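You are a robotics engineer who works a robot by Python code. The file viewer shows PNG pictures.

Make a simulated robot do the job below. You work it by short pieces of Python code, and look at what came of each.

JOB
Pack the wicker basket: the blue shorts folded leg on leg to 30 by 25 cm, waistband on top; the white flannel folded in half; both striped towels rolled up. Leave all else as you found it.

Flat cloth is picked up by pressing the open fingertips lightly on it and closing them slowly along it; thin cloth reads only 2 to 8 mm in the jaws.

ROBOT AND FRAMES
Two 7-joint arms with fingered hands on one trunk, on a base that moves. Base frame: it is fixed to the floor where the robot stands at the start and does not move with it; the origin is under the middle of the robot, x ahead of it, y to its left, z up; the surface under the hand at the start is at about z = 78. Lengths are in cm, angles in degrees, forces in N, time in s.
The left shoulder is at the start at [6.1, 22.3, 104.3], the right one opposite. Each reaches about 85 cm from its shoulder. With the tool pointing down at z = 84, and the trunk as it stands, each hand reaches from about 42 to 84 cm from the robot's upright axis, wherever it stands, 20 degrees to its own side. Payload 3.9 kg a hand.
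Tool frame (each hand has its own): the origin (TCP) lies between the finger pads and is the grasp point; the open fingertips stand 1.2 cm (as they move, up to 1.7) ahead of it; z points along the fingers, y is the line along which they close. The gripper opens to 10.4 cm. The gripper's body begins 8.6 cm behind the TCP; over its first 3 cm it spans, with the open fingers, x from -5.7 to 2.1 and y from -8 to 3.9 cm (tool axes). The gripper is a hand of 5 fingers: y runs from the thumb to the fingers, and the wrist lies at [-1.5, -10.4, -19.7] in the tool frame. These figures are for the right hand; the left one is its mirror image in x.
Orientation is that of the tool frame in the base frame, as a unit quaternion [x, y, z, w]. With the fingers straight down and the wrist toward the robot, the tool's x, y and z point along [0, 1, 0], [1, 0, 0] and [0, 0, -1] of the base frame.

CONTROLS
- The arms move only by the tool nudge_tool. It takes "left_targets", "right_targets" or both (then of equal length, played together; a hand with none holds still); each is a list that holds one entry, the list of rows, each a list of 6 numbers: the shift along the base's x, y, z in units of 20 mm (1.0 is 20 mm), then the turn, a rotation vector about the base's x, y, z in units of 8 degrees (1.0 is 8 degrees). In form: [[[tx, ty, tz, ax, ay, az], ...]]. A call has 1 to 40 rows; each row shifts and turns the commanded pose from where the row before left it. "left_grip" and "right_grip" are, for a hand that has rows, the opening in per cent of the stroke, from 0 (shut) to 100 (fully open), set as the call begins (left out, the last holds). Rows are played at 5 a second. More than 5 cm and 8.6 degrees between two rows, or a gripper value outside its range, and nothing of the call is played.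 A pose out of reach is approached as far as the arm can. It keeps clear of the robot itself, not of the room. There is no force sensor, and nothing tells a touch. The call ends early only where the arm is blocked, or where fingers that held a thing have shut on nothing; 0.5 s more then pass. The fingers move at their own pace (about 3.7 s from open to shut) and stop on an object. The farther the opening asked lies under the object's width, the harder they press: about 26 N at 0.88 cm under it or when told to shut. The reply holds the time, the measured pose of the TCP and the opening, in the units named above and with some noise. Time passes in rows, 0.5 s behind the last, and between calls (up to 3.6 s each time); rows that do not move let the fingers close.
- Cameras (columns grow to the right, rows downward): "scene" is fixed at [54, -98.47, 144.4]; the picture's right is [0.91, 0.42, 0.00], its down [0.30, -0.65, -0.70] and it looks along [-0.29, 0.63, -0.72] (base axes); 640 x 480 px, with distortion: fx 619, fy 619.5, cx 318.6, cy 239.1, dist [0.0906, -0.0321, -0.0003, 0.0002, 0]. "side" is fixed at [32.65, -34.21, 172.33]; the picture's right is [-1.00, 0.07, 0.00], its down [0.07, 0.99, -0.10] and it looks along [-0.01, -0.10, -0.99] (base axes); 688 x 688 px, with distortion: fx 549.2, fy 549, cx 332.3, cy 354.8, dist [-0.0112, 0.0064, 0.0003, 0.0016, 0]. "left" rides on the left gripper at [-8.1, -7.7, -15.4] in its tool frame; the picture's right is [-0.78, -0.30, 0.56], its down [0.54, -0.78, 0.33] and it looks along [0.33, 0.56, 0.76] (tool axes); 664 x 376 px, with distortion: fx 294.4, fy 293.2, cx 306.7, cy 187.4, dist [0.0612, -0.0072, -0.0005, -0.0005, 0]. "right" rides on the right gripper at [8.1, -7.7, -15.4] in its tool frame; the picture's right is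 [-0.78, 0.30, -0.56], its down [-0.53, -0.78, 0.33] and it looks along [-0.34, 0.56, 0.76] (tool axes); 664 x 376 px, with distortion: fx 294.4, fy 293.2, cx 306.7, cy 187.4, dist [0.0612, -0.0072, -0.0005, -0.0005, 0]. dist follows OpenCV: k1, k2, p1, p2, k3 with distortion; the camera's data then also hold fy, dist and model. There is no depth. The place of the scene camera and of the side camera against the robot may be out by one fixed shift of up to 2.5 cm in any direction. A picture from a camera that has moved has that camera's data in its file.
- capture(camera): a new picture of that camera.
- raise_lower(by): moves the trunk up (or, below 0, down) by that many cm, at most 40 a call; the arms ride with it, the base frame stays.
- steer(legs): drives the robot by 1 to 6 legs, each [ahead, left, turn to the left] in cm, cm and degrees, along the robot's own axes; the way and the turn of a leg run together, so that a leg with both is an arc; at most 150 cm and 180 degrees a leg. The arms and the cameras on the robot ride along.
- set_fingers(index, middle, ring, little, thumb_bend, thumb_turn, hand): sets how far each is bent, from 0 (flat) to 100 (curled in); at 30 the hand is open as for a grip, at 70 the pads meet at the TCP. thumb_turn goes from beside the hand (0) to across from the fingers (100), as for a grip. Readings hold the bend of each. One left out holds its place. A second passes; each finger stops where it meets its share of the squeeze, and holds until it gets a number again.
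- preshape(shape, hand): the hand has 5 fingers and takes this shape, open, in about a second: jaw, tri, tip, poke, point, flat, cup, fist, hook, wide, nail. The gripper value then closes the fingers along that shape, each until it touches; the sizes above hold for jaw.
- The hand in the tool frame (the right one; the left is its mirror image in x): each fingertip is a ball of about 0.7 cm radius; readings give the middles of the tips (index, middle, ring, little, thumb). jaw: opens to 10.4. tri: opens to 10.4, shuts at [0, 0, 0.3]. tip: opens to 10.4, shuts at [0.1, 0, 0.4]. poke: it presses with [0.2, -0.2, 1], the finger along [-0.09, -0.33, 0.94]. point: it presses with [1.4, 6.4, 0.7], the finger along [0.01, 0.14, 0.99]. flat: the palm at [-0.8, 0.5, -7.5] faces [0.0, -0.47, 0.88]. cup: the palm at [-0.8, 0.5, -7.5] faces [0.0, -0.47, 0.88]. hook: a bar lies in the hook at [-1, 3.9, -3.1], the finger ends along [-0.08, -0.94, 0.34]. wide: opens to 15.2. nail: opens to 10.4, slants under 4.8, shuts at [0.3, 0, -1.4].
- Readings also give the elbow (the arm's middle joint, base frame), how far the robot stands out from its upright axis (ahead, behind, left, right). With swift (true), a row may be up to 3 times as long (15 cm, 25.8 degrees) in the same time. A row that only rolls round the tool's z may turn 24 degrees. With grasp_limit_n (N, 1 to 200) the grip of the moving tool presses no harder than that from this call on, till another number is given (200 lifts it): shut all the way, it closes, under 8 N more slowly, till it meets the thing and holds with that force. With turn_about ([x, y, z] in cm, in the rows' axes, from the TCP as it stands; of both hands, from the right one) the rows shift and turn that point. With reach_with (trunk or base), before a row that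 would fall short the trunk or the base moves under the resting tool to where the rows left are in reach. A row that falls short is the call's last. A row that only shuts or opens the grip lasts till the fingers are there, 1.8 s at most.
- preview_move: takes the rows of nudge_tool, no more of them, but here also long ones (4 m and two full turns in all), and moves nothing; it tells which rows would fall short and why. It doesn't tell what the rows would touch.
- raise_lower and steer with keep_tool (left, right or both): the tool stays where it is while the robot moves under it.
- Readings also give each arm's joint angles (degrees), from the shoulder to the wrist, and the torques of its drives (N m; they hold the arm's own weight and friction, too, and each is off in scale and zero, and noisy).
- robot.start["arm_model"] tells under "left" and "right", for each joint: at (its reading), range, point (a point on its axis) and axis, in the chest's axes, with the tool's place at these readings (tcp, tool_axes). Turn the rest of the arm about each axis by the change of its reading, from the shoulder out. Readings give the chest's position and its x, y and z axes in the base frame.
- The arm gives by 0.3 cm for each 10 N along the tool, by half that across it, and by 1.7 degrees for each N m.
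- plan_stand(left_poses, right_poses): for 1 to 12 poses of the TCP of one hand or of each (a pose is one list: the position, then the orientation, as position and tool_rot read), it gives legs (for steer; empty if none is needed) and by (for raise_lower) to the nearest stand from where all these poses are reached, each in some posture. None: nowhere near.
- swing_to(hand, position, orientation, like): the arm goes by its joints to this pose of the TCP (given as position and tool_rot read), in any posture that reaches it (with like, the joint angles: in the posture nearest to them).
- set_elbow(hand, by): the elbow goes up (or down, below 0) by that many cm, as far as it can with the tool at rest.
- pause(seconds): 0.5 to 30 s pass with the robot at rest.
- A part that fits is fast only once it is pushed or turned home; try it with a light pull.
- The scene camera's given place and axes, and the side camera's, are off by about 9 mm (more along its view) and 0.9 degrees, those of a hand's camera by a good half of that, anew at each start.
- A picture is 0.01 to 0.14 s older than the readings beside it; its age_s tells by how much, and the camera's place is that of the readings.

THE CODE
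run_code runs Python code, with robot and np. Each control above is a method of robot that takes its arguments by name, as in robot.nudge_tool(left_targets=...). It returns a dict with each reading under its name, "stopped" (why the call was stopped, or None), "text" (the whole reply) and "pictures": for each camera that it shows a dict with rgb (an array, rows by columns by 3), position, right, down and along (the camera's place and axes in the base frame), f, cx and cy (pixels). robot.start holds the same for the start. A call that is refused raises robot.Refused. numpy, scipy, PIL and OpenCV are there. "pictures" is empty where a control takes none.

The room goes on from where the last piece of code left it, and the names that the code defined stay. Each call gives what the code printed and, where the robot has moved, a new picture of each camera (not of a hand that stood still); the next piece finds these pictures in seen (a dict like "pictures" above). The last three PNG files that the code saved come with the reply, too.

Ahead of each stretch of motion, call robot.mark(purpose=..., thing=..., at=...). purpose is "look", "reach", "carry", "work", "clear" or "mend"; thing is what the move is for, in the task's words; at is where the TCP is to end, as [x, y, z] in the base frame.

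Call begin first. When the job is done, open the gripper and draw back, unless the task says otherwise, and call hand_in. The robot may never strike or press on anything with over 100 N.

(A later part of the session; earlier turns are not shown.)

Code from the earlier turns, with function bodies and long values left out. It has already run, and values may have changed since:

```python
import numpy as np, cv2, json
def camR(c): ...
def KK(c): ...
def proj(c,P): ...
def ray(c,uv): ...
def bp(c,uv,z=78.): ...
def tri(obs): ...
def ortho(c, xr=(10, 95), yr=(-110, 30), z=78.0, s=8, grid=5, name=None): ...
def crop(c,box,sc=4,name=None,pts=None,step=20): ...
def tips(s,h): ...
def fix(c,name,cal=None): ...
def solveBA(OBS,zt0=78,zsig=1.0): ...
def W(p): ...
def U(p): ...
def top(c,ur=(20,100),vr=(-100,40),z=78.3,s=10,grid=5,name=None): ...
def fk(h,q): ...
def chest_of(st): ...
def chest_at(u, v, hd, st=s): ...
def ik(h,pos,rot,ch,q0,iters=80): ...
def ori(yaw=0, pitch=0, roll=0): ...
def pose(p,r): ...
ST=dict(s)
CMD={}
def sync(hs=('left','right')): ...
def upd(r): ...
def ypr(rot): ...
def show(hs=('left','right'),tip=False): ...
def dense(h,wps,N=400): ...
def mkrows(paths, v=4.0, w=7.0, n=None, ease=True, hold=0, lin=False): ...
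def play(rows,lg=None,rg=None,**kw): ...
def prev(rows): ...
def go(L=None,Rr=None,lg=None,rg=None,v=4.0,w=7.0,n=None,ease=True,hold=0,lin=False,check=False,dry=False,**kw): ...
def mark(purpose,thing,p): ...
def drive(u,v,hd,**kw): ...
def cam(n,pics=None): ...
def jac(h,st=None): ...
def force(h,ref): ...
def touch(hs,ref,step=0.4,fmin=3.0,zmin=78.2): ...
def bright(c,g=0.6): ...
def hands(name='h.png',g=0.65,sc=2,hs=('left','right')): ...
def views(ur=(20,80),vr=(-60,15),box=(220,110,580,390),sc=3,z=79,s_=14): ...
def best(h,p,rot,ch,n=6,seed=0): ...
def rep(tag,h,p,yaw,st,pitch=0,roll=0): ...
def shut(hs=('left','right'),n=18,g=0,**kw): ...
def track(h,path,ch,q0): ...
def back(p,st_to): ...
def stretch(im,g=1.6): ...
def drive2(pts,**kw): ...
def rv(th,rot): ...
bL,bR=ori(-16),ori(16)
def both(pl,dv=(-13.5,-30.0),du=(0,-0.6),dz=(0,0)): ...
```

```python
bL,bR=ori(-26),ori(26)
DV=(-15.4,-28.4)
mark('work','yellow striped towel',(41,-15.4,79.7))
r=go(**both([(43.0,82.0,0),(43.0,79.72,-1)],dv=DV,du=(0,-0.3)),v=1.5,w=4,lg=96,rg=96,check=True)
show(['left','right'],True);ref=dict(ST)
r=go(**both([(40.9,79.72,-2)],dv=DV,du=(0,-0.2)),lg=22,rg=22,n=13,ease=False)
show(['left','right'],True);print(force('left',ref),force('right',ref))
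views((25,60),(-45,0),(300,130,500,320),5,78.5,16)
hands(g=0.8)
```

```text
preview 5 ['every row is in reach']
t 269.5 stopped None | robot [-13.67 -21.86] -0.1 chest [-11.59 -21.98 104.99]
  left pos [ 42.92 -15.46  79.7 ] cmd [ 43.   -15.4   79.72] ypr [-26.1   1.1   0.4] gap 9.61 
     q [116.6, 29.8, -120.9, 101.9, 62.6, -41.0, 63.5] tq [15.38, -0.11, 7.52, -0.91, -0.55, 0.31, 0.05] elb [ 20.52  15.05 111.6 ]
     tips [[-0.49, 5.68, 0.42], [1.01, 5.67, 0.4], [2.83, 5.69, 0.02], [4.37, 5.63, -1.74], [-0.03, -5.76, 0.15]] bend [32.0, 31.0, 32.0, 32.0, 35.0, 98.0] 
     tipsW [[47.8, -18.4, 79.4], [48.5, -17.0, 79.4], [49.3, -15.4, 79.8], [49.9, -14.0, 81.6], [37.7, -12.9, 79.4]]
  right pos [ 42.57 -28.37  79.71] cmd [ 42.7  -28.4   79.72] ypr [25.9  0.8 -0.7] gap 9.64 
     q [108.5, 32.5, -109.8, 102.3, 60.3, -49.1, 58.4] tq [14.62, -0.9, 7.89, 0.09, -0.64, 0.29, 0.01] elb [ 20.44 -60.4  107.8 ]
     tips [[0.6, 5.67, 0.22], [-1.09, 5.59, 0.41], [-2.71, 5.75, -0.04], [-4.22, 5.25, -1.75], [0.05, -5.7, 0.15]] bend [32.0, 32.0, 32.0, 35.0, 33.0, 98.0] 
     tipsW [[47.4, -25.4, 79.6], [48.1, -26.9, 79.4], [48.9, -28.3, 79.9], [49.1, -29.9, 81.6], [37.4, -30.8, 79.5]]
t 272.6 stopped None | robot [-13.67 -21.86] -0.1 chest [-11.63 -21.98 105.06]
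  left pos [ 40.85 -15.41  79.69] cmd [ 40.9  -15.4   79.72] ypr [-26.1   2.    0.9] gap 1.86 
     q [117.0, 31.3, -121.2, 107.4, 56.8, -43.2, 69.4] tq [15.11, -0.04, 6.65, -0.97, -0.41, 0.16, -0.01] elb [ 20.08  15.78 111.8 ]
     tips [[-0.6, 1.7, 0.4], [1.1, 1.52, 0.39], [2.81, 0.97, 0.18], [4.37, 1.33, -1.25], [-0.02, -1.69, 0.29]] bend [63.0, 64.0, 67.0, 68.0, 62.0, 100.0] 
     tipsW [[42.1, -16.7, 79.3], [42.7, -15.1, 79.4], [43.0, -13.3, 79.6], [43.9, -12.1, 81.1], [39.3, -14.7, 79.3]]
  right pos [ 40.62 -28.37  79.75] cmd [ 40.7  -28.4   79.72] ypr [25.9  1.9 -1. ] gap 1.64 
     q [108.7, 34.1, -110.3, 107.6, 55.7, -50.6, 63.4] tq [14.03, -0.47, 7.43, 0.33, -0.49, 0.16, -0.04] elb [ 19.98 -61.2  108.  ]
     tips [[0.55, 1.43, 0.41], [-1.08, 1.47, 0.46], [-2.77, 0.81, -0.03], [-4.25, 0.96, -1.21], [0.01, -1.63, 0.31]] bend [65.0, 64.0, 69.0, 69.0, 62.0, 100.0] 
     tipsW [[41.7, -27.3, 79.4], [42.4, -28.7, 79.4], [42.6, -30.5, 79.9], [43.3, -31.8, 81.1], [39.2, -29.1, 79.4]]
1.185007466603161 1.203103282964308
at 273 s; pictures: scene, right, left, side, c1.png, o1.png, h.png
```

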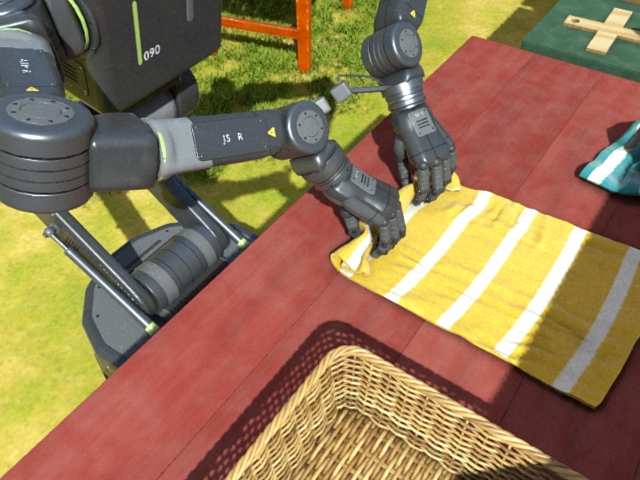

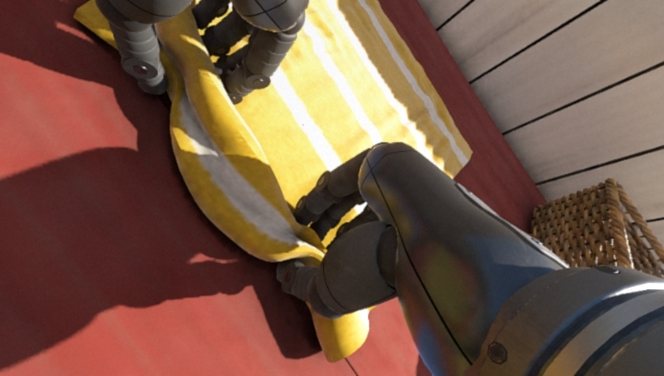

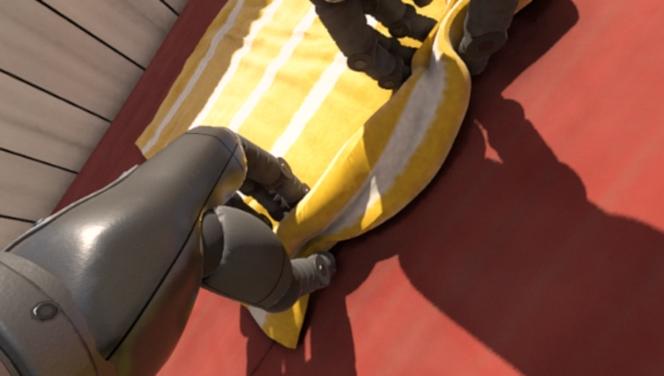

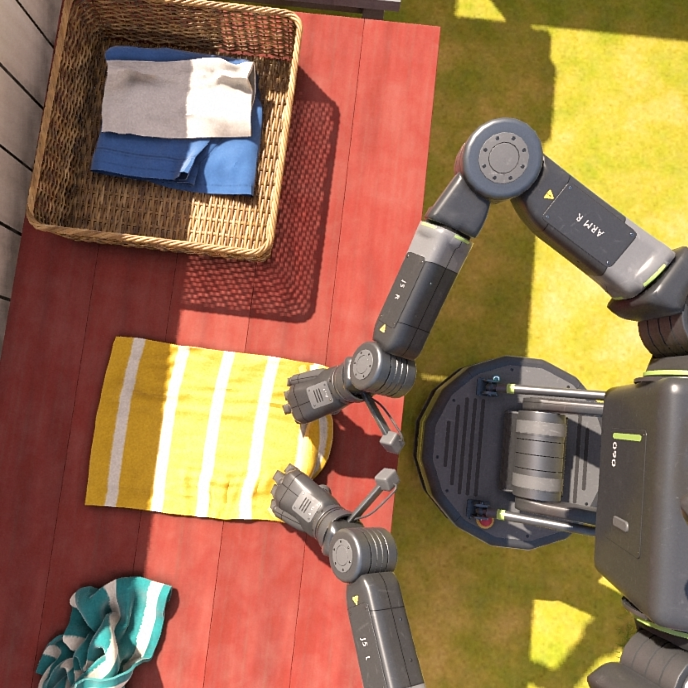

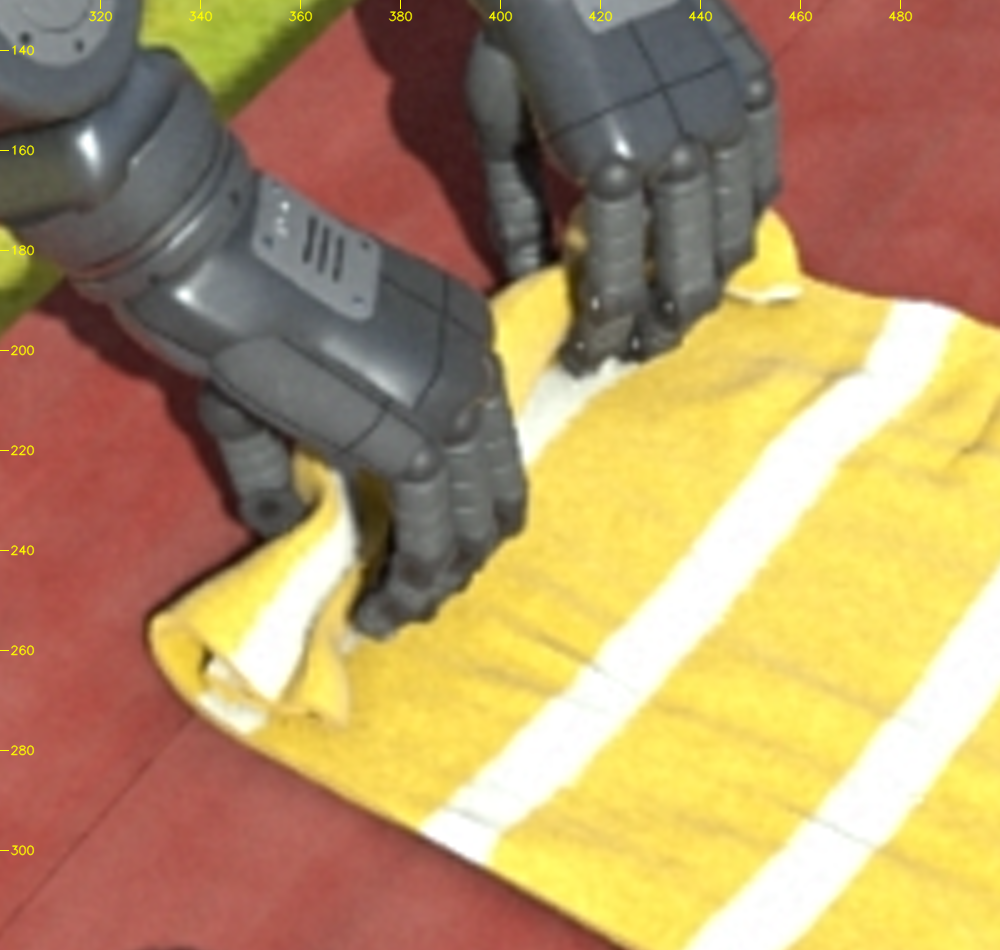

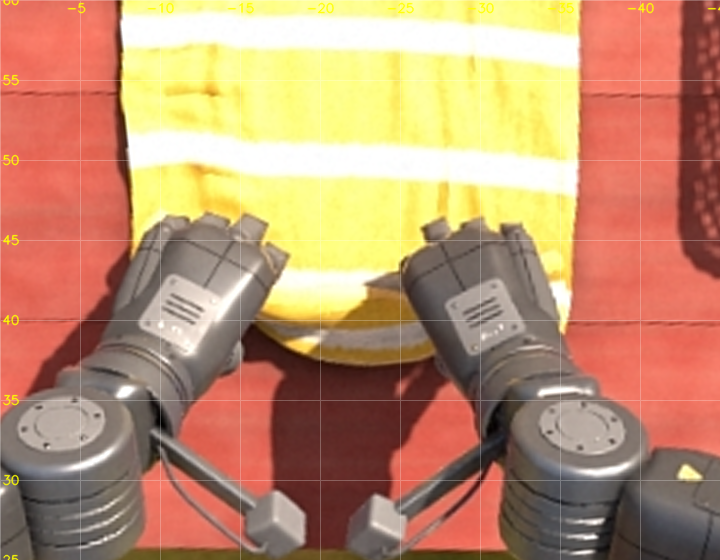

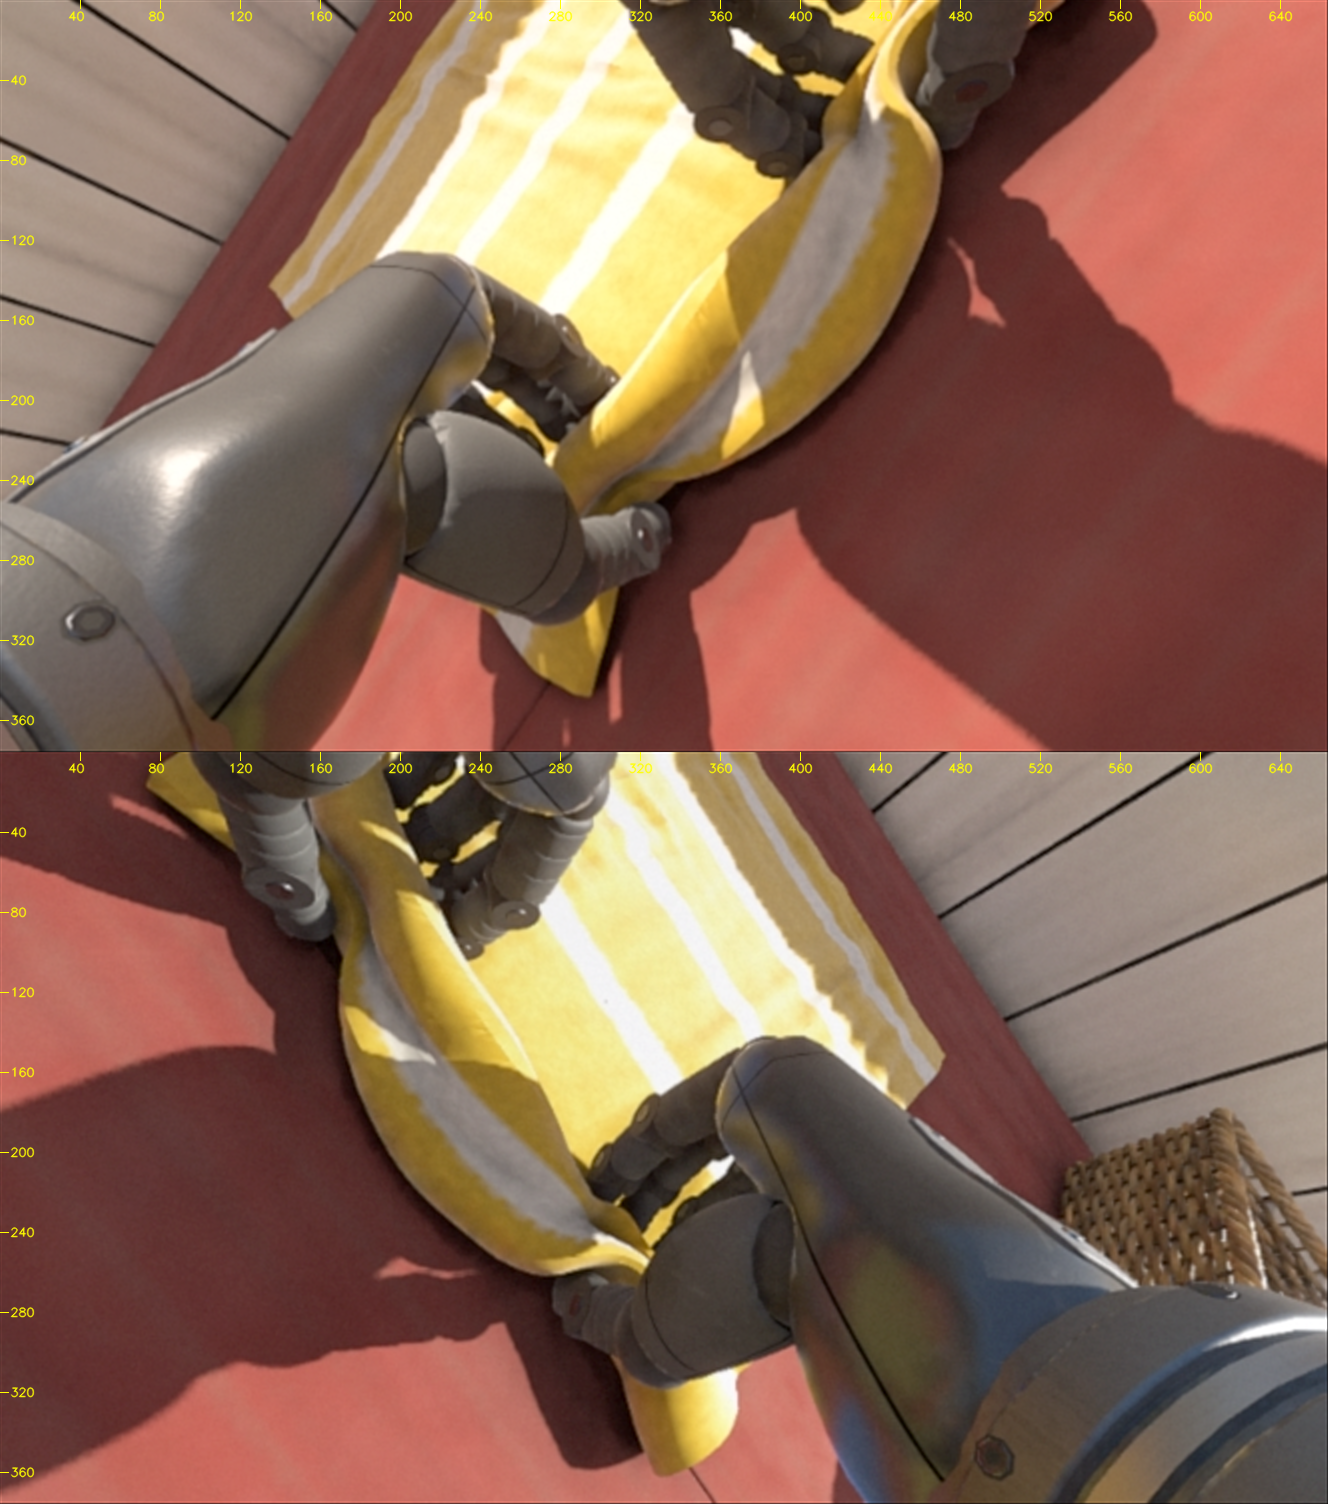

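```python
from scipy.interpolate import PchipInterpolator
def hg(g): return 0.72+ (5.9-0.72)*g/100
def torows(h,poses):
    p,q=CMD[h];out=[]
    for pp,qq in poses:
        pw=W(np.array(pp,float))
        out.append(np.r_[(pw-p)/2,np.degrees((qq*q.inv()).as_rotvec())/8]);p,q=pw,qq
    return np.array(out)
print(CMD['left'],W(np.array([40.9,-15.4,79.72])))
```

```text
(array([ 37.45, -22.53,  79.72]), Rotation.from_matrix(array([[ 0.59,  0.8 ,  0.03],
                            [ 0.8 , -0.59, -0.01],
                            [ 0.02,  0.03, -1.  ]]))) [ 37.45 -22.53  79.72]
at 273 s; pictures: none, as the robot has not moved
```

```python
def thumbrows(keys,g0,g1,du=(0,-0.2),dv=None,n=None):
    # keys: (row, thumb u, thumb z, turn)
    dv=dv or DV;K=np.array(keys,float);n=int(K[-1,0]);f=PchipInterpolator(K[:,0],K[:,1:]);rows={}
    for h,b,d,v in(('left',bL,du[0],dv[0]),('right',bR,du[1],dv[1])):
        ps=[]
        for i in range(1,n+1):
            u,z,th=f(i);q=rv(th,b);s=np.sign(g1-g0)
            hh=hg(g0)+s*min(abs(hg(g1)-hg(g0)),0.28*i)
            off=U(q.apply([0,-hh,0.28]))-U(np.zeros(3))
            ps.append(((u+d-off[0],v,z-off[2]),q))
        rows[h]=torows(h,ps)
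    return rows
mark('work','yellow striped towel',(51.5,-15.4,83))
rows=thumbrows([(0,39.3,79.3,-2),(3,39.6,80.0,-7),(6,40.7,81.3,-13),(9,43,81.9,-16),(12,45.8,81.6,-16),(14,47.4,81.3,-16),(16,47.2,84,-12),(18,43.5,85,-8)],19,80)
print(prev(rows))
r=play(rows,80,80)
show(['left','right'],True)
views((25,60),(-45,0),(310,130,510,320),5,78.5,16)
hands(g=0.8)
```

```text
preview 18 ['every row is in reach']
True
t 276.9 stopped None | robot [-13.67 -21.86] -0.1 chest [-11.62 -21.98 105.01]
  left pos [ 47.77 -15.41  85.93] cmd [ 47.79 -15.4   85.89] ypr [-25.9   7.4   3.7] gap 8.25 
     q [122.7, 27.8, -121.5, 96.4, 65.8, -38.9, 59.3] tq [15.59, -0.92, 7.17, -2.02, -0.44, 0.5, -0.02] elb [ 19.99  14.04 114.8 ]
     tips [[-0.67, 4.95, 0.37], [1.08, 4.82, 0.35], [2.79, 4.9, -0.01], [4.28, 4.95, -1.52], [0.01, -4.99, 0.29]] bend [38.0, 38.0, 38.0, 38.0, 38.0, 98.0] 
     tipsW [[51.9, -18.2, 86.2], [52.6, -16.6, 86.3], [53.3, -15.1, 86.8], [53.8, -13.7, 88.3], [43.4, -13.2, 85.0]]
  right pos [ 47.53 -28.42  85.87] cmd [ 47.59 -28.4   85.89] ypr [25.8  7.4 -3.7] gap 8.28 
     q [114.5, 30.8, -109.8, 96.7, 62.4, -46.6, 54.5] tq [15.0, -1.0, 8.05, -0.55, -0.64, 0.37, 0.02] elb [ 20.28 -59.52 111.  ]
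     tips [[0.64, 4.79, 0.44], [-1.08, 4.87, 0.44], [-2.75, 4.86, 0.01], [-4.3, 4.95, -1.46], [-0.09, -5.02, 0.35]] bend [38.0, 38.0, 38.0, 38.0, 38.0, 98.0] 
     tipsW [[51.6, -25.7, 86.0], [52.4, -27.2, 86.1], [53.0, -28.8, 86.7], [53.6, -30.1, 88.2], [43.2, -30.7, 84.9]]
at 277 s; pictures: scene, right, left, side, c1.png, o1.png, h.png
```

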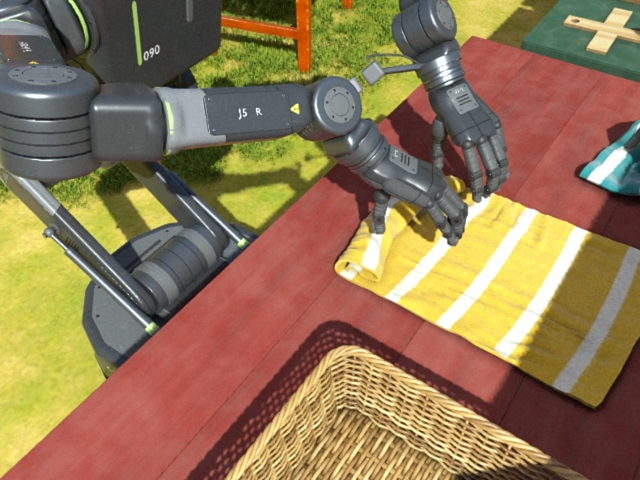

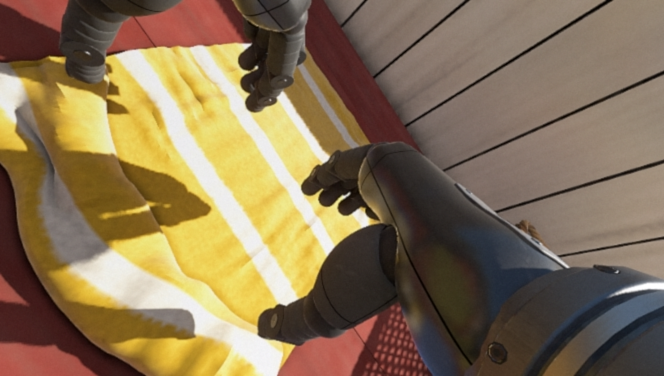

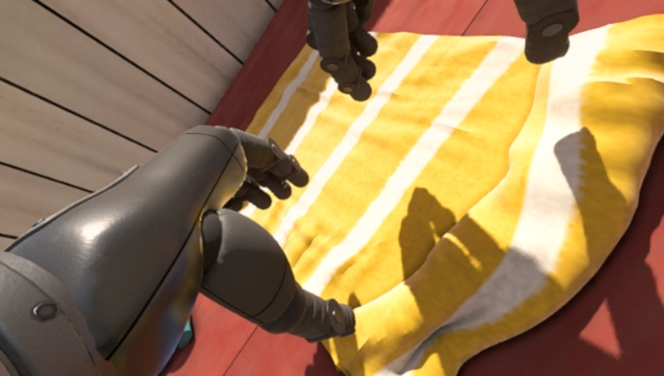

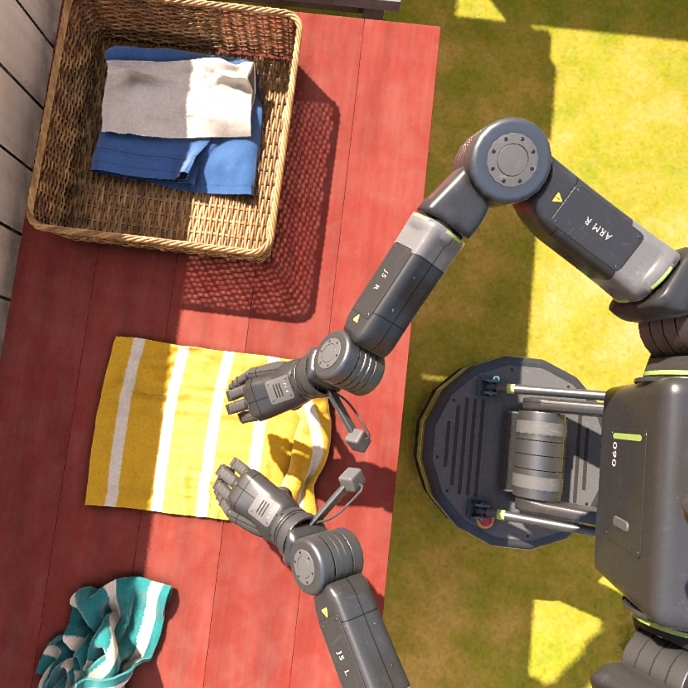

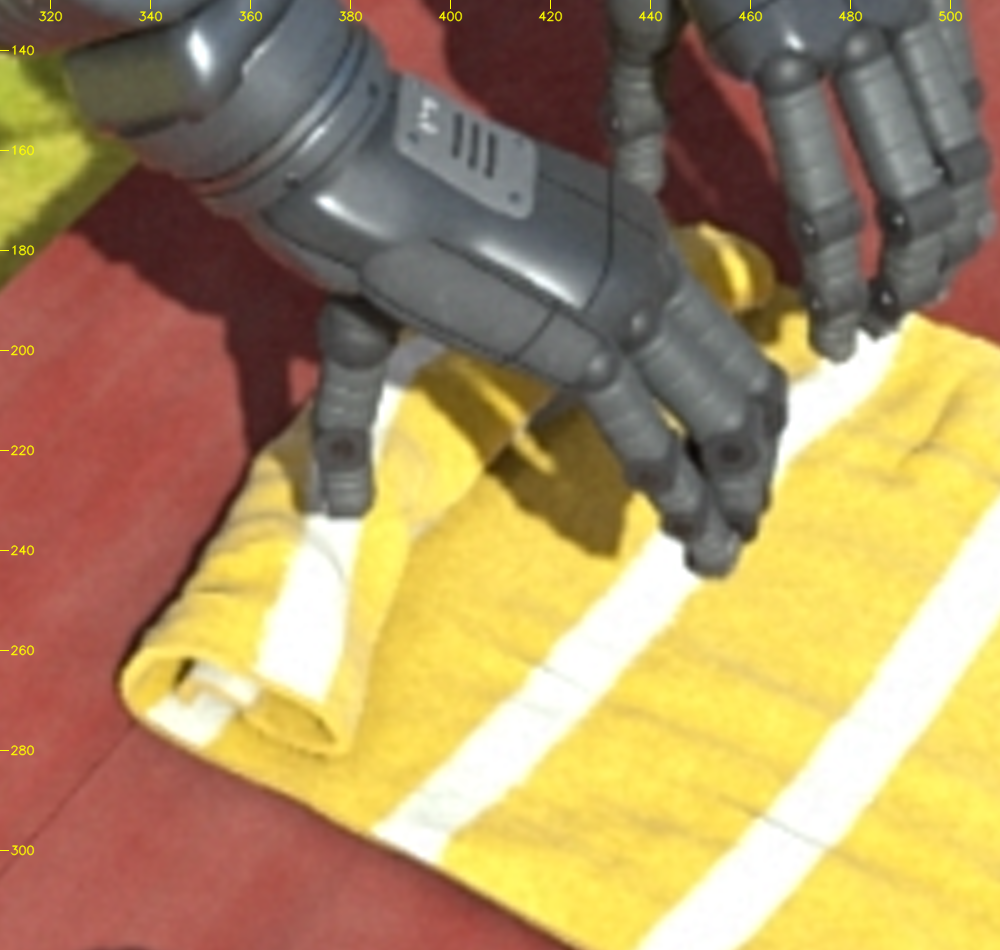

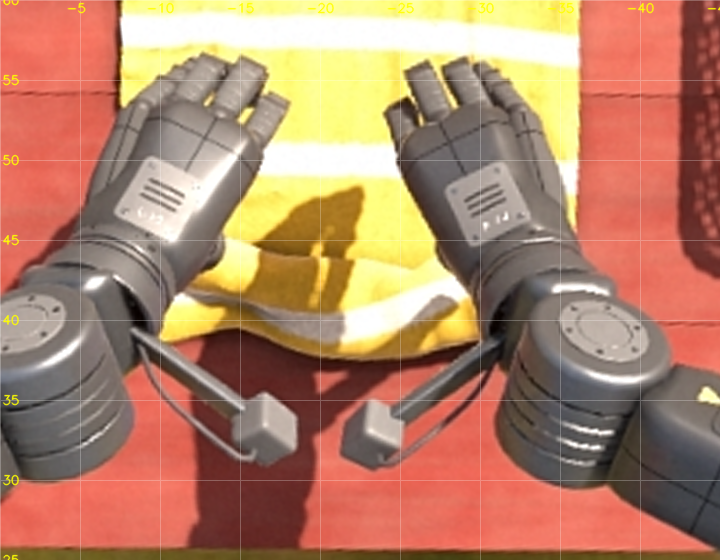

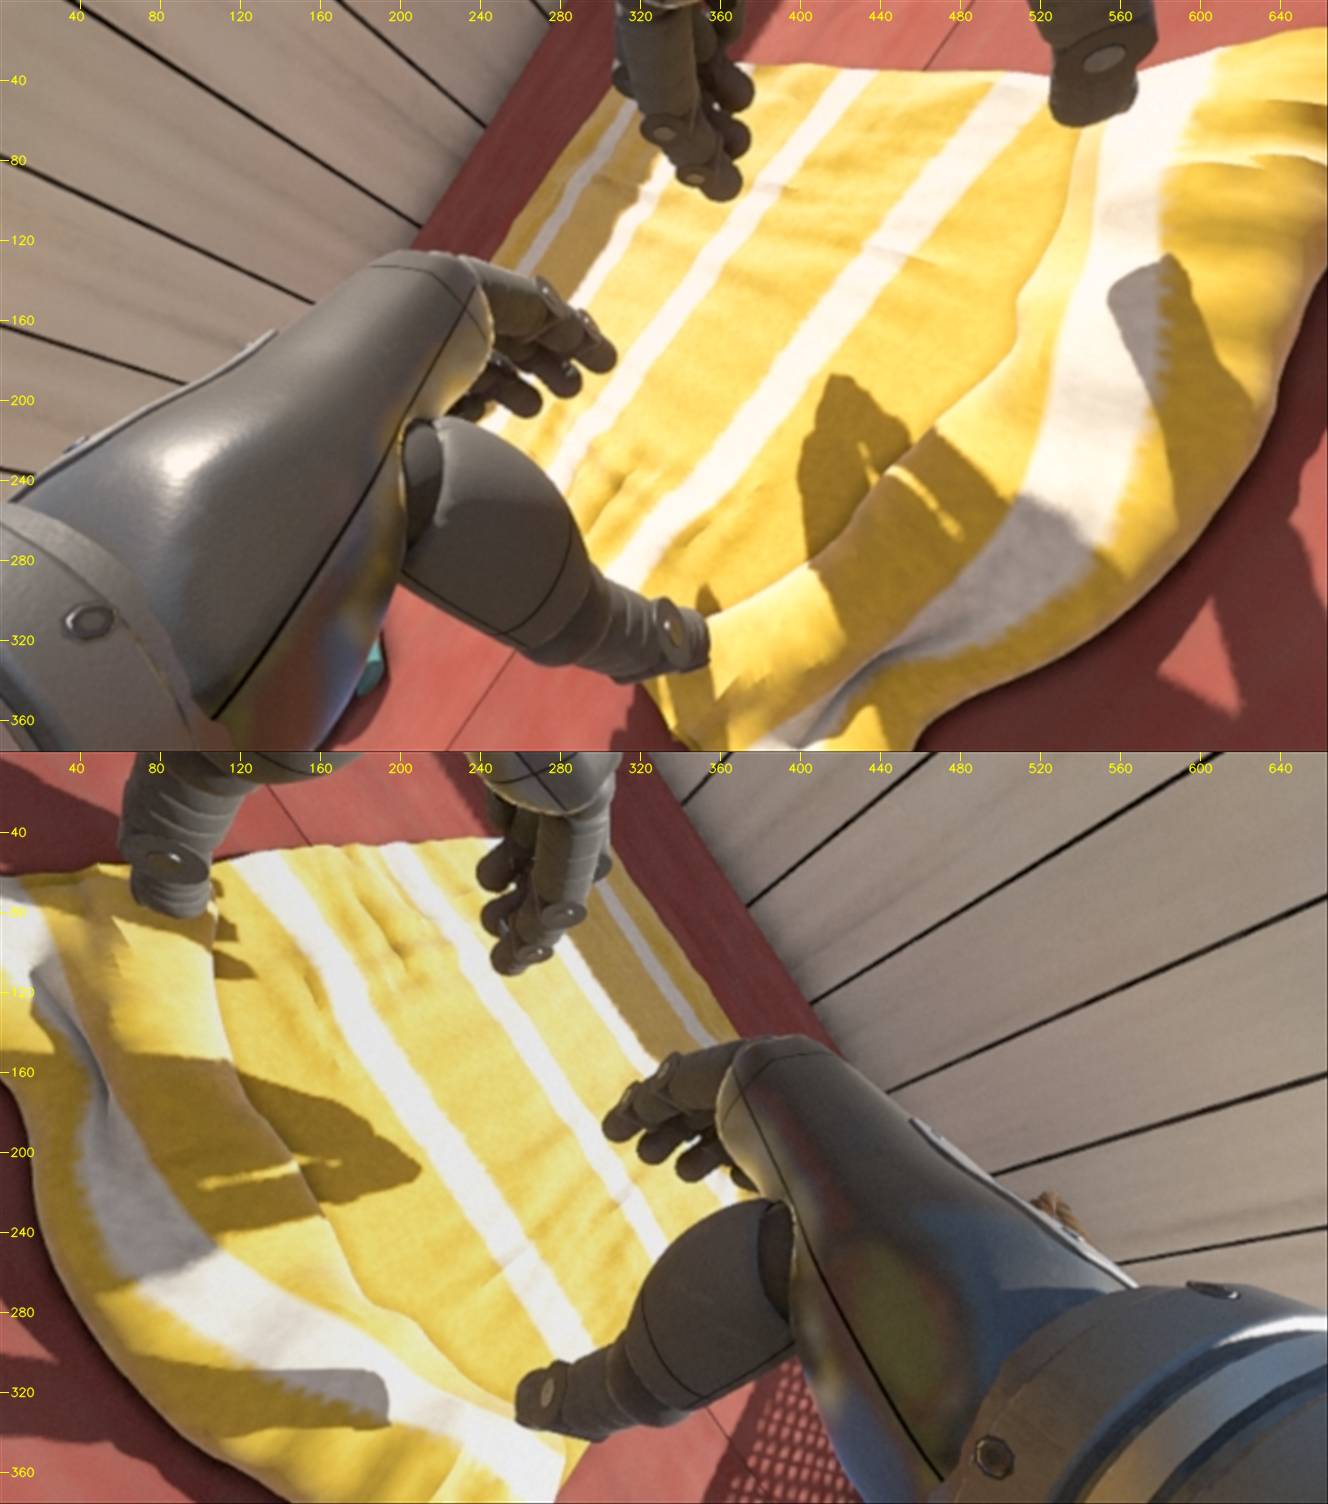

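```python
bL,bR=ori(-20),ori(20);DV=(-14.3,-29.5)
def flip_grab(rl,rr,zt=0.0,g=45,pre=None):
    du=(rl,rr)
    pts=(pre or [])+[(1.5,83.2+zt,-18),(1.3,80.45,-20)]
    go(**both(pts,dv=DV,du=du),lg=g,rg=g,v=2.5,w=6)
    return go(**both([(1.8,79.78,-20)],dv=DV,du=du),lg=0,rg=0,n=9,ease=False,hold=1)
def flip_over(rl,rr,d=10.5,zl=81.3,zt=83.3,th=44):
    du=(rl,rr)
    return go(**both([(2.4,81.6,-6),(0.47*d,zt,14),(0.8*d,zt-0.3,32),(d,zl,th)],dv=DV,du=du),v=3,w=6.5,check=True)
mark('work','yellow striped towel',(49.5,-14.3,81.3))
flip_grab(39.2,38.5)
show(['left','right'],True)
hands(g=0.8,name='h0.png',sc=1)
flip_over(39.2,38.5,d=10.4)
show(['left','right'],True)
views((25,60),(-45,0),(310,130,510,320),5,78.5,16)
```

```text
t 282.9 stopped None | robot [-13.67 -21.86] -0.1 chest [-11.93 -21.98 105.09]
  left pos [ 40.74 -14.42  80.26] cmd [ 41.   -14.3   79.78] ypr [-18.9  19.3   6.5] gap 0.0 
     q [111.4, 34.3, -121.1, 118.7, 21.4, -58.5, 94.4] tq [10.17, -0.92, 3.91, -0.73, -0.05, -0.06, -0.04] elb [ 19.79  17.36 109.  ]
     tips [[-0.68, 0.58, 0.45], [1.31, 0.07, 0.27], [2.74, -0.02, 0.09], [4.3, 0.11, -1.25], [-0.07, -0.74, 0.37]] bend [65.0, 72.0, 72.0, 72.0, 69.0, 100.0] 
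     tipsW [[41.2, -15.3, 80.0], [41.3, -13.2, 80.2], [41.6, -11.8, 80.5], [41.8, -10.4, 82.0], [40.2, -14.2, 79.7]]
  right pos [ 40.02 -29.44  80.14] cmd [ 40.3  -29.5   79.78] ypr [18.9 19.2 -6.8] gap 0.0 
     q [103.8, 37.0, -112.3, 119.8, 21.1, -62.6, 87.1] tq [9.9, -0.54, 4.78, 0.56, -0.17, -0.13, 0.01] elb [ 19.21 -62.56 105.5 ]
     tips [[0.53, 0.5, 0.5], [-1.34, 0.57, 0.54], [-2.82, 0.04, 0.04], [-4.35, 0.18, -1.23], [0.03, -1.27, 0.35]] bend [68.0, 70.0, 71.0, 72.0, 68.0, 100.0] 
     tipsW [[40.5, -28.8, 79.8], [41.1, -30.5, 80.0], [41.0, -32.1, 80.4], [41.2, -33.5, 81.9], [39.0, -29.8, 79.4]]
preview 12 ['left hand would fall short: row 11, 12 (row 11: the arm is stretched; short by 0.3 cm and 1.0 degrees; the last pose is in reach with the trunk moved by -5.0 cm; with reach_with the robot looks for a place from which the rows are in reach)', 'right hand would fall short: row 12 (row 12: the arm is stretched; short by 0.6 cm and 2.0 degrees; the last pose is in reach with the trunk moved by -5.0 cm; with reach_with the robot looks for a place from which the rows are in reach)']
Traceback (most recent call last):
  File "code76", line 14, in <module>
    flip_over(39.2,38.5,d=10.4)
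    ~~~~~~~~~^^^^^^^^^^^^^^^^^^
  File "code76", line 9, in flip_over
    return go(**both([(2.4,81.6,-6),(0.47*d,zt,14),(0.8*d,zt-0.3,32),(d,zl,th)],dv=DV,du=du),v=3,w=6.5,check=True)
  File "code8", line 72, in go
    if not ok: raise RuntimeError('not in reach')
               ^^^^^^^^^^^^^^^^^^^^^^^^^^^^^^^^^^
RuntimeError: not in reach
at 283 s; pictures: scene, right, left, side, h0.png
```

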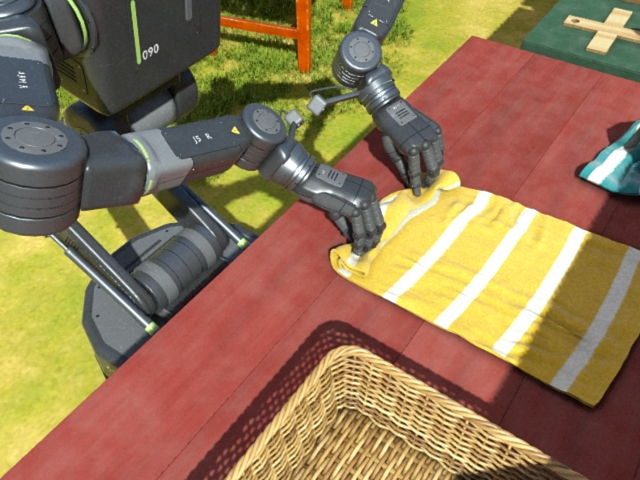

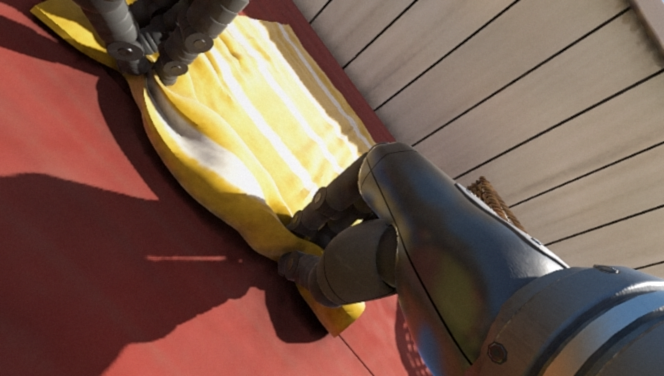

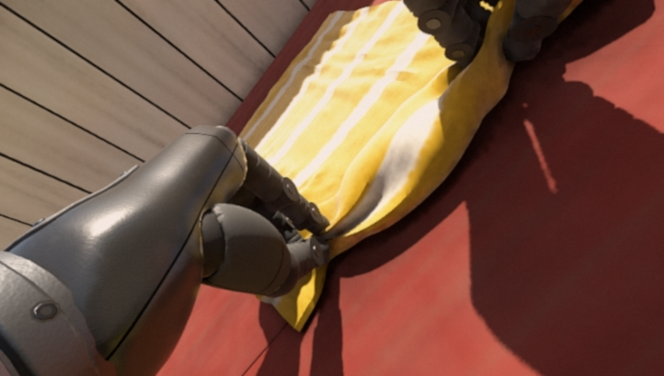

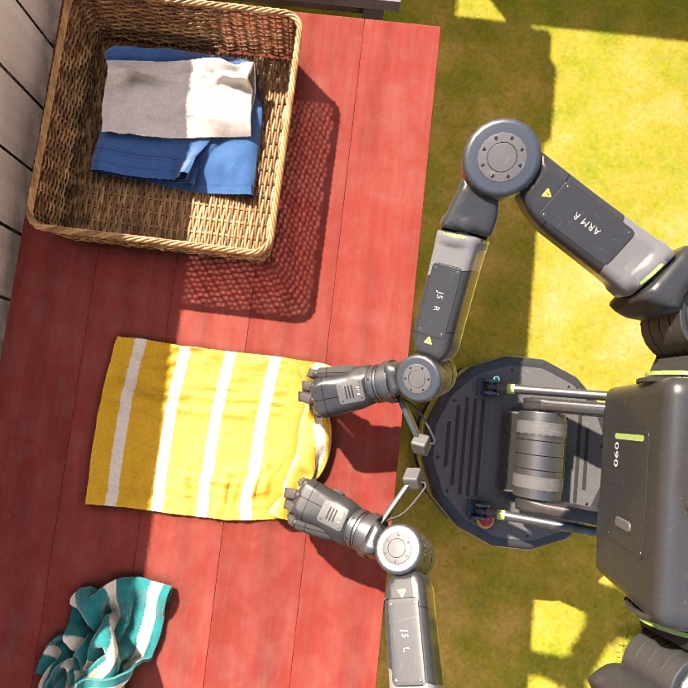

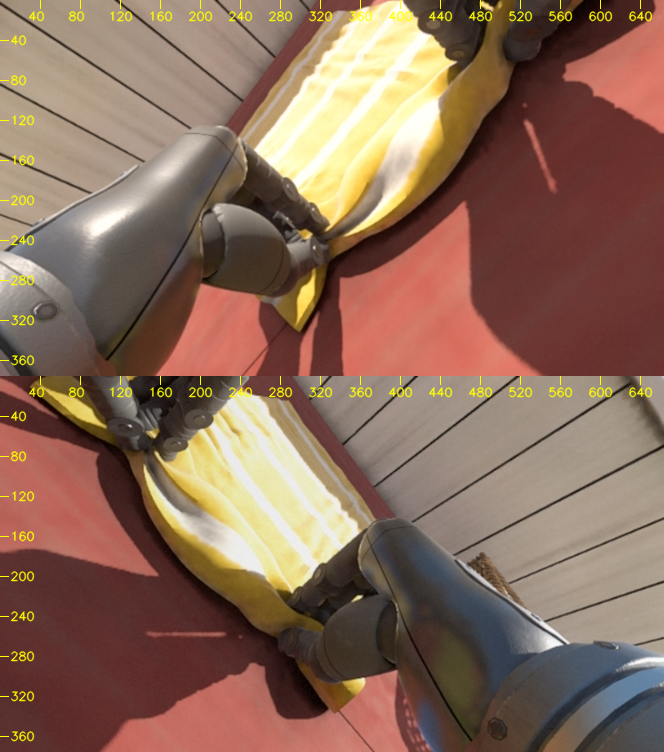

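```python
du=(39.2,38.5);d=10.4
go(**both([(2.4,81.6,-6),(0.47*d,83.3,14)],dv=DV,du=du),v=3,w=6.5,check=True)
drive(-2.0,-21.9,0,keep_tool='both')
show(['left','right'])
hands(g=0.8,name='h0.png',sc=1)
go(**both([(0.8*d,83.0,32),(d,81.4,44)],dv=DV,du=du),v=3,w=6.5,check=True)
show(['left','right'],True)
views((25,60),(-45,0),(310,130,510,320),5,78.5,16)
```

```text
preview 7 ['every row is in reach']
t 288.0 stopped None | robot [ -2.66 -22.07] -0.2 chest [  0.08 -22.01 104.89]
  left pos [ 44.   -14.33  83.32] cmd [ 44.   -14.33  83.32] ypr [-19.4 -13.1  -4.7] gap 0.0 
     q [129.1, 32.5, -123.6, 115.8, 83.9, -48.9, 66.3] tq [13.74, -0.64, 6.54, -1.4, -0.3, 0.27, -0.01] elb [ 29.21  16.44 117.  ]
  right pos [ 43.25 -29.5   83.36] cmd [ 43.25 -29.5   83.36] ypr [ 19.6 -13.2   4.7] gap 0.0 
     q [118.3, 37.1, -110.0, 117.1, 78.9, -59.9, 65.5] tq [13.3, -0.61, 7.47, -0.08, -0.42, 0.12, 0.02] elb [ 29.78 -62.55 112.1 ]
preview 6 ['every row is in reach']
t 289.9 stopped None | robot [ -2.69 -22.07] -0.2 chest [  0.09 -22.   104.84]
  left pos [ 49.54 -14.34  81.45] cmd [ 49.6 -14.3  81.4] ypr [-14.7 -42.2 -14.1] gap 0.0 
     q [112.3, 21.0, -115.3, 71.7, 123.1, -72.0, 26.0] tq [16.85, 0.41, 6.02, -1.55, 0.08, 0.17, 0.02] elb [ 34.39  10.38 109.9 ]
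     tips [[-0.71, 0.57, 0.5], [1.15, -0.51, -0.07], [2.74, -0.02, 0.09], [4.3, 0.11, -1.25], [-0.02, -0.64, 0.15]] bend [65.0, 74.0, 72.0, 72.0, 70.0, 100.0] 
     tipsW [[49.4, -15.2, 80.9], [49.5, -13.1, 81.6], [50.1, -11.8, 80.7], [51.5, -10.3, 81.2], [49.0, -14.1, 81.8]]
  right pos [ 48.84 -29.51  81.4 ] cmd [ 48.9 -29.5  81.4] ypr [ 14.6 -42.2  13.9] gap 0.0 
     q [107.1, 23.5, -105.3, 73.9, 114.2, -76.6, 30.3] tq [16.15, -0.82, 7.31, -0.31, 0.18, 0.04, 0.04] elb [ 34.4 -55.6 107.3]
     tips [[0.71, 0.31, 0.37], [-1.28, 0.39, 0.41], [-2.82, 0.04, 0.04], [-4.35, 0.18, -1.23], [0.1, -1.42, 0.43]] bend [70.0, 71.0, 72.0, 72.0, 68.0, 100.0] 
     tipsW [[48.6, -28.7, 81.1], [49.1, -30.6, 80.5], [49.5, -32.1, 80.7], [50.9, -33.5, 81.1], [47.6, -29.9, 82.0]]
at 290 s; pictures: scene, right, left, side, h0.png, c1.png, o1.png
```

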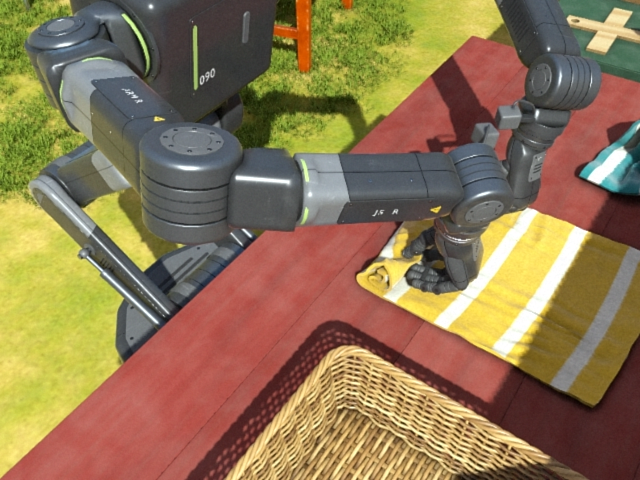

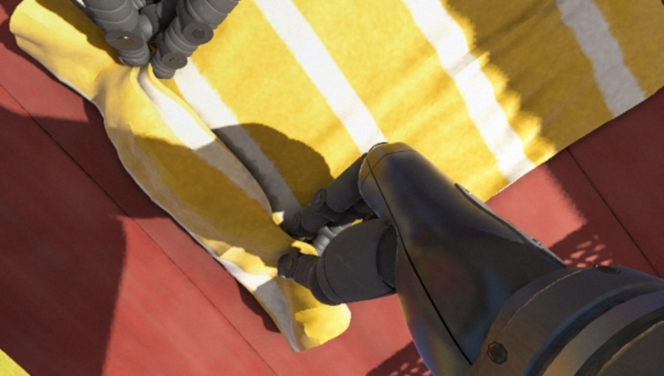

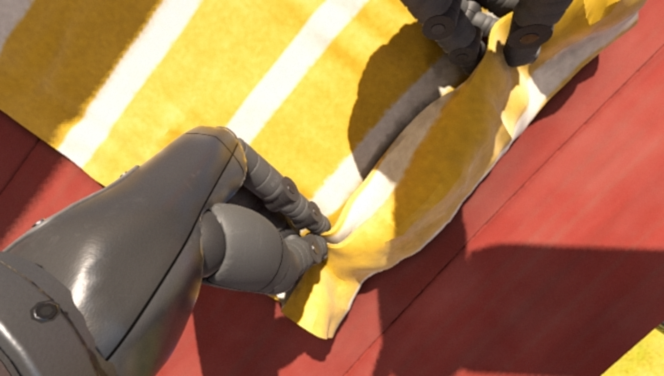

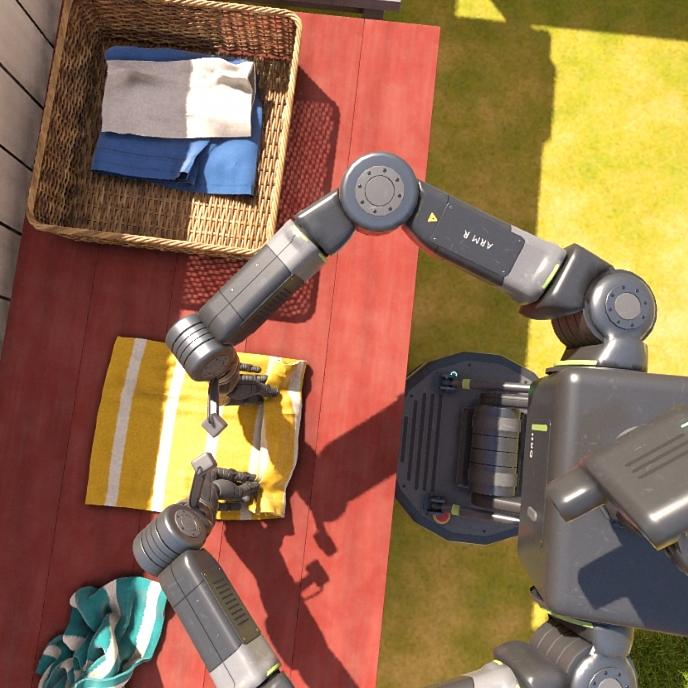

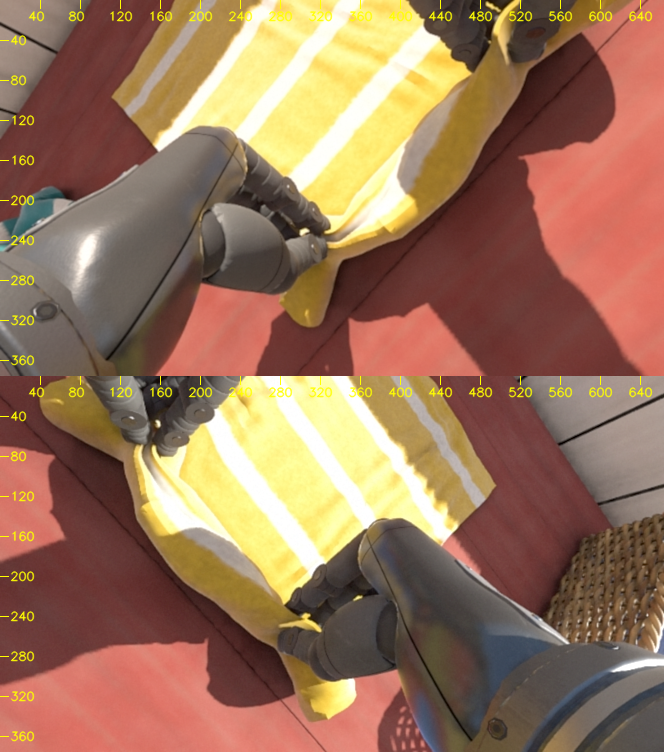

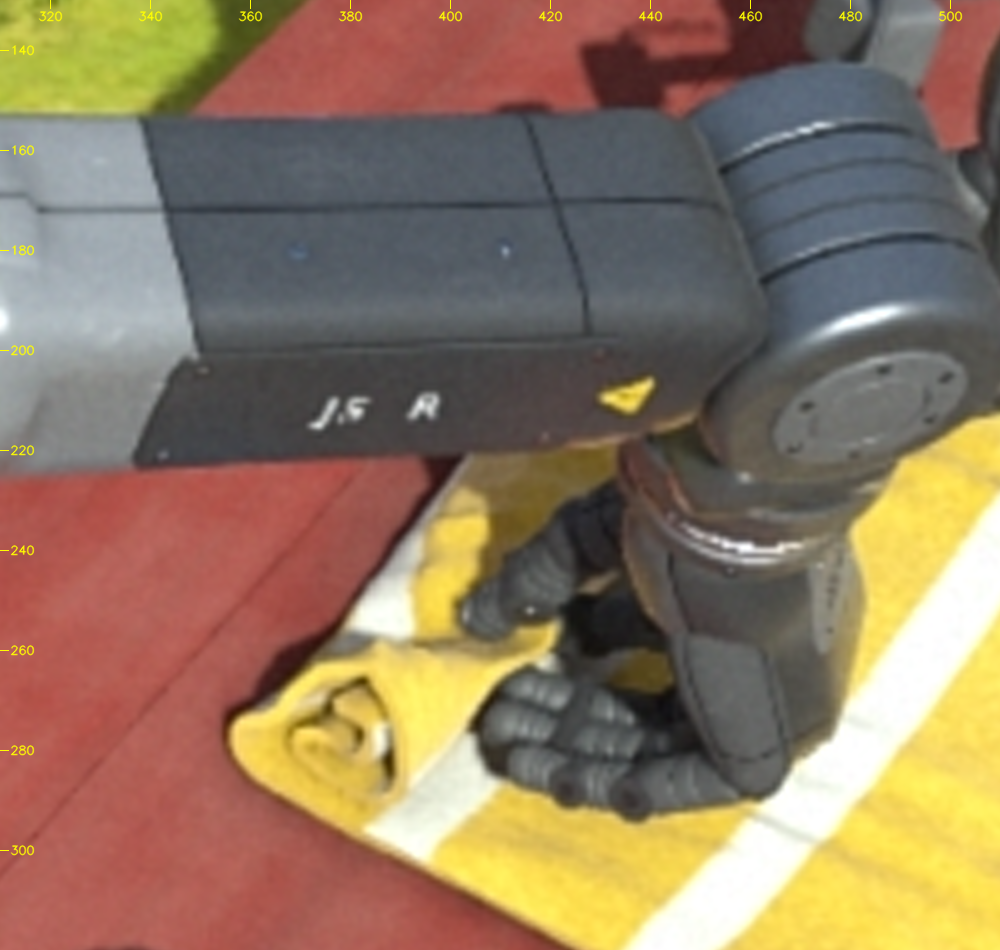

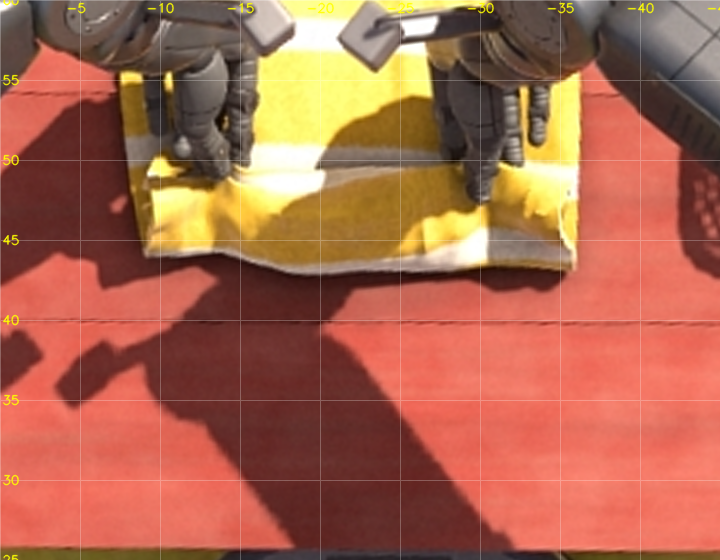

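```python
def flip_release(rl,rr,d,zl,nxt,zh=85.5):
    du=(rl,rr)
    return go(**both([(d+0.7,zl+0.9,42),(d+1.6,zl+2.6,32),(d+0.8,zh+0.5,10),(nxt+2,zh,-15)],dv=DV,du=du),lg=45,rg=45,v=1.6,w=6.5,check=True)
flip_release(39.2,38.5,10.4,81.4,5.3)
show(['left','right'],True)
views((30,65),(-45,0),(320,140,520,330),5,79.5,16)
hands(g=0.8)
```

```text
preview 11 ['every row is in reach']
t 292.5 stopped None | robot [ -2.68 -22.07] -0.2 chest [ -0.01 -22.   104.84]
  left pos [ 46.49 -14.29  85.49] cmd [ 46.5 -14.3  85.5] ypr [-19.2  13.9   5. ] gap 4.74 
     q [127.0, 34.9, -123.4, 130.4, 37.9, -60.4, 95.6] tq [13.06, -0.86, 6.3, -0.54, -0.77, -0.21, 0.0] elb [ 29.09  17.64 115.7 ]
     tips [[-0.54, 3.0, 0.39], [1.04, 3.04, 0.4], [2.8, 3.11, 0.03], [4.14, 3.33, -1.19], [0.01, -3.15, 0.31]] bend [52.0, 52.0, 52.0, 52.0, 52.0, 100.0] 
     tipsW [[49.1, -15.8, 85.8], [49.7, -14.3, 85.9], [50.2, -12.7, 86.4], [50.6, -11.5, 87.8], [43.7, -13.2, 84.4]]
  right pos [ 45.75 -29.52  85.52] cmd [ 45.8 -29.5  85.5] ypr [19.3 14.  -4.9] gap 4.77 
     q [118.8, 38.2, -114.1, 131.7, 37.8, -66.7, 89.5] tq [11.79, -1.32, 6.96, -0.05, -1.03, -0.02, -0.01] elb [ 29.38 -63.13 111.9 ]
     tips [[0.61, 3.05, 0.44], [-1.14, 3.08, 0.49], [-2.71, 3.1, 0.0], [-4.33, 3.32, -1.19], [-0.01, -3.24, 0.35]] bend [52.0, 52.0, 52.0, 52.0, 51.0, 100.0] 
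     tipsW [[48.4, -27.9, 85.8], [49.0, -29.5, 85.9], [49.5, -31.0, 86.5], [49.9, -32.5, 87.8], [42.9, -30.6, 84.4]]
at 293 s; pictures: scene, right, left, side, c1.png, o1.png, h.png
```

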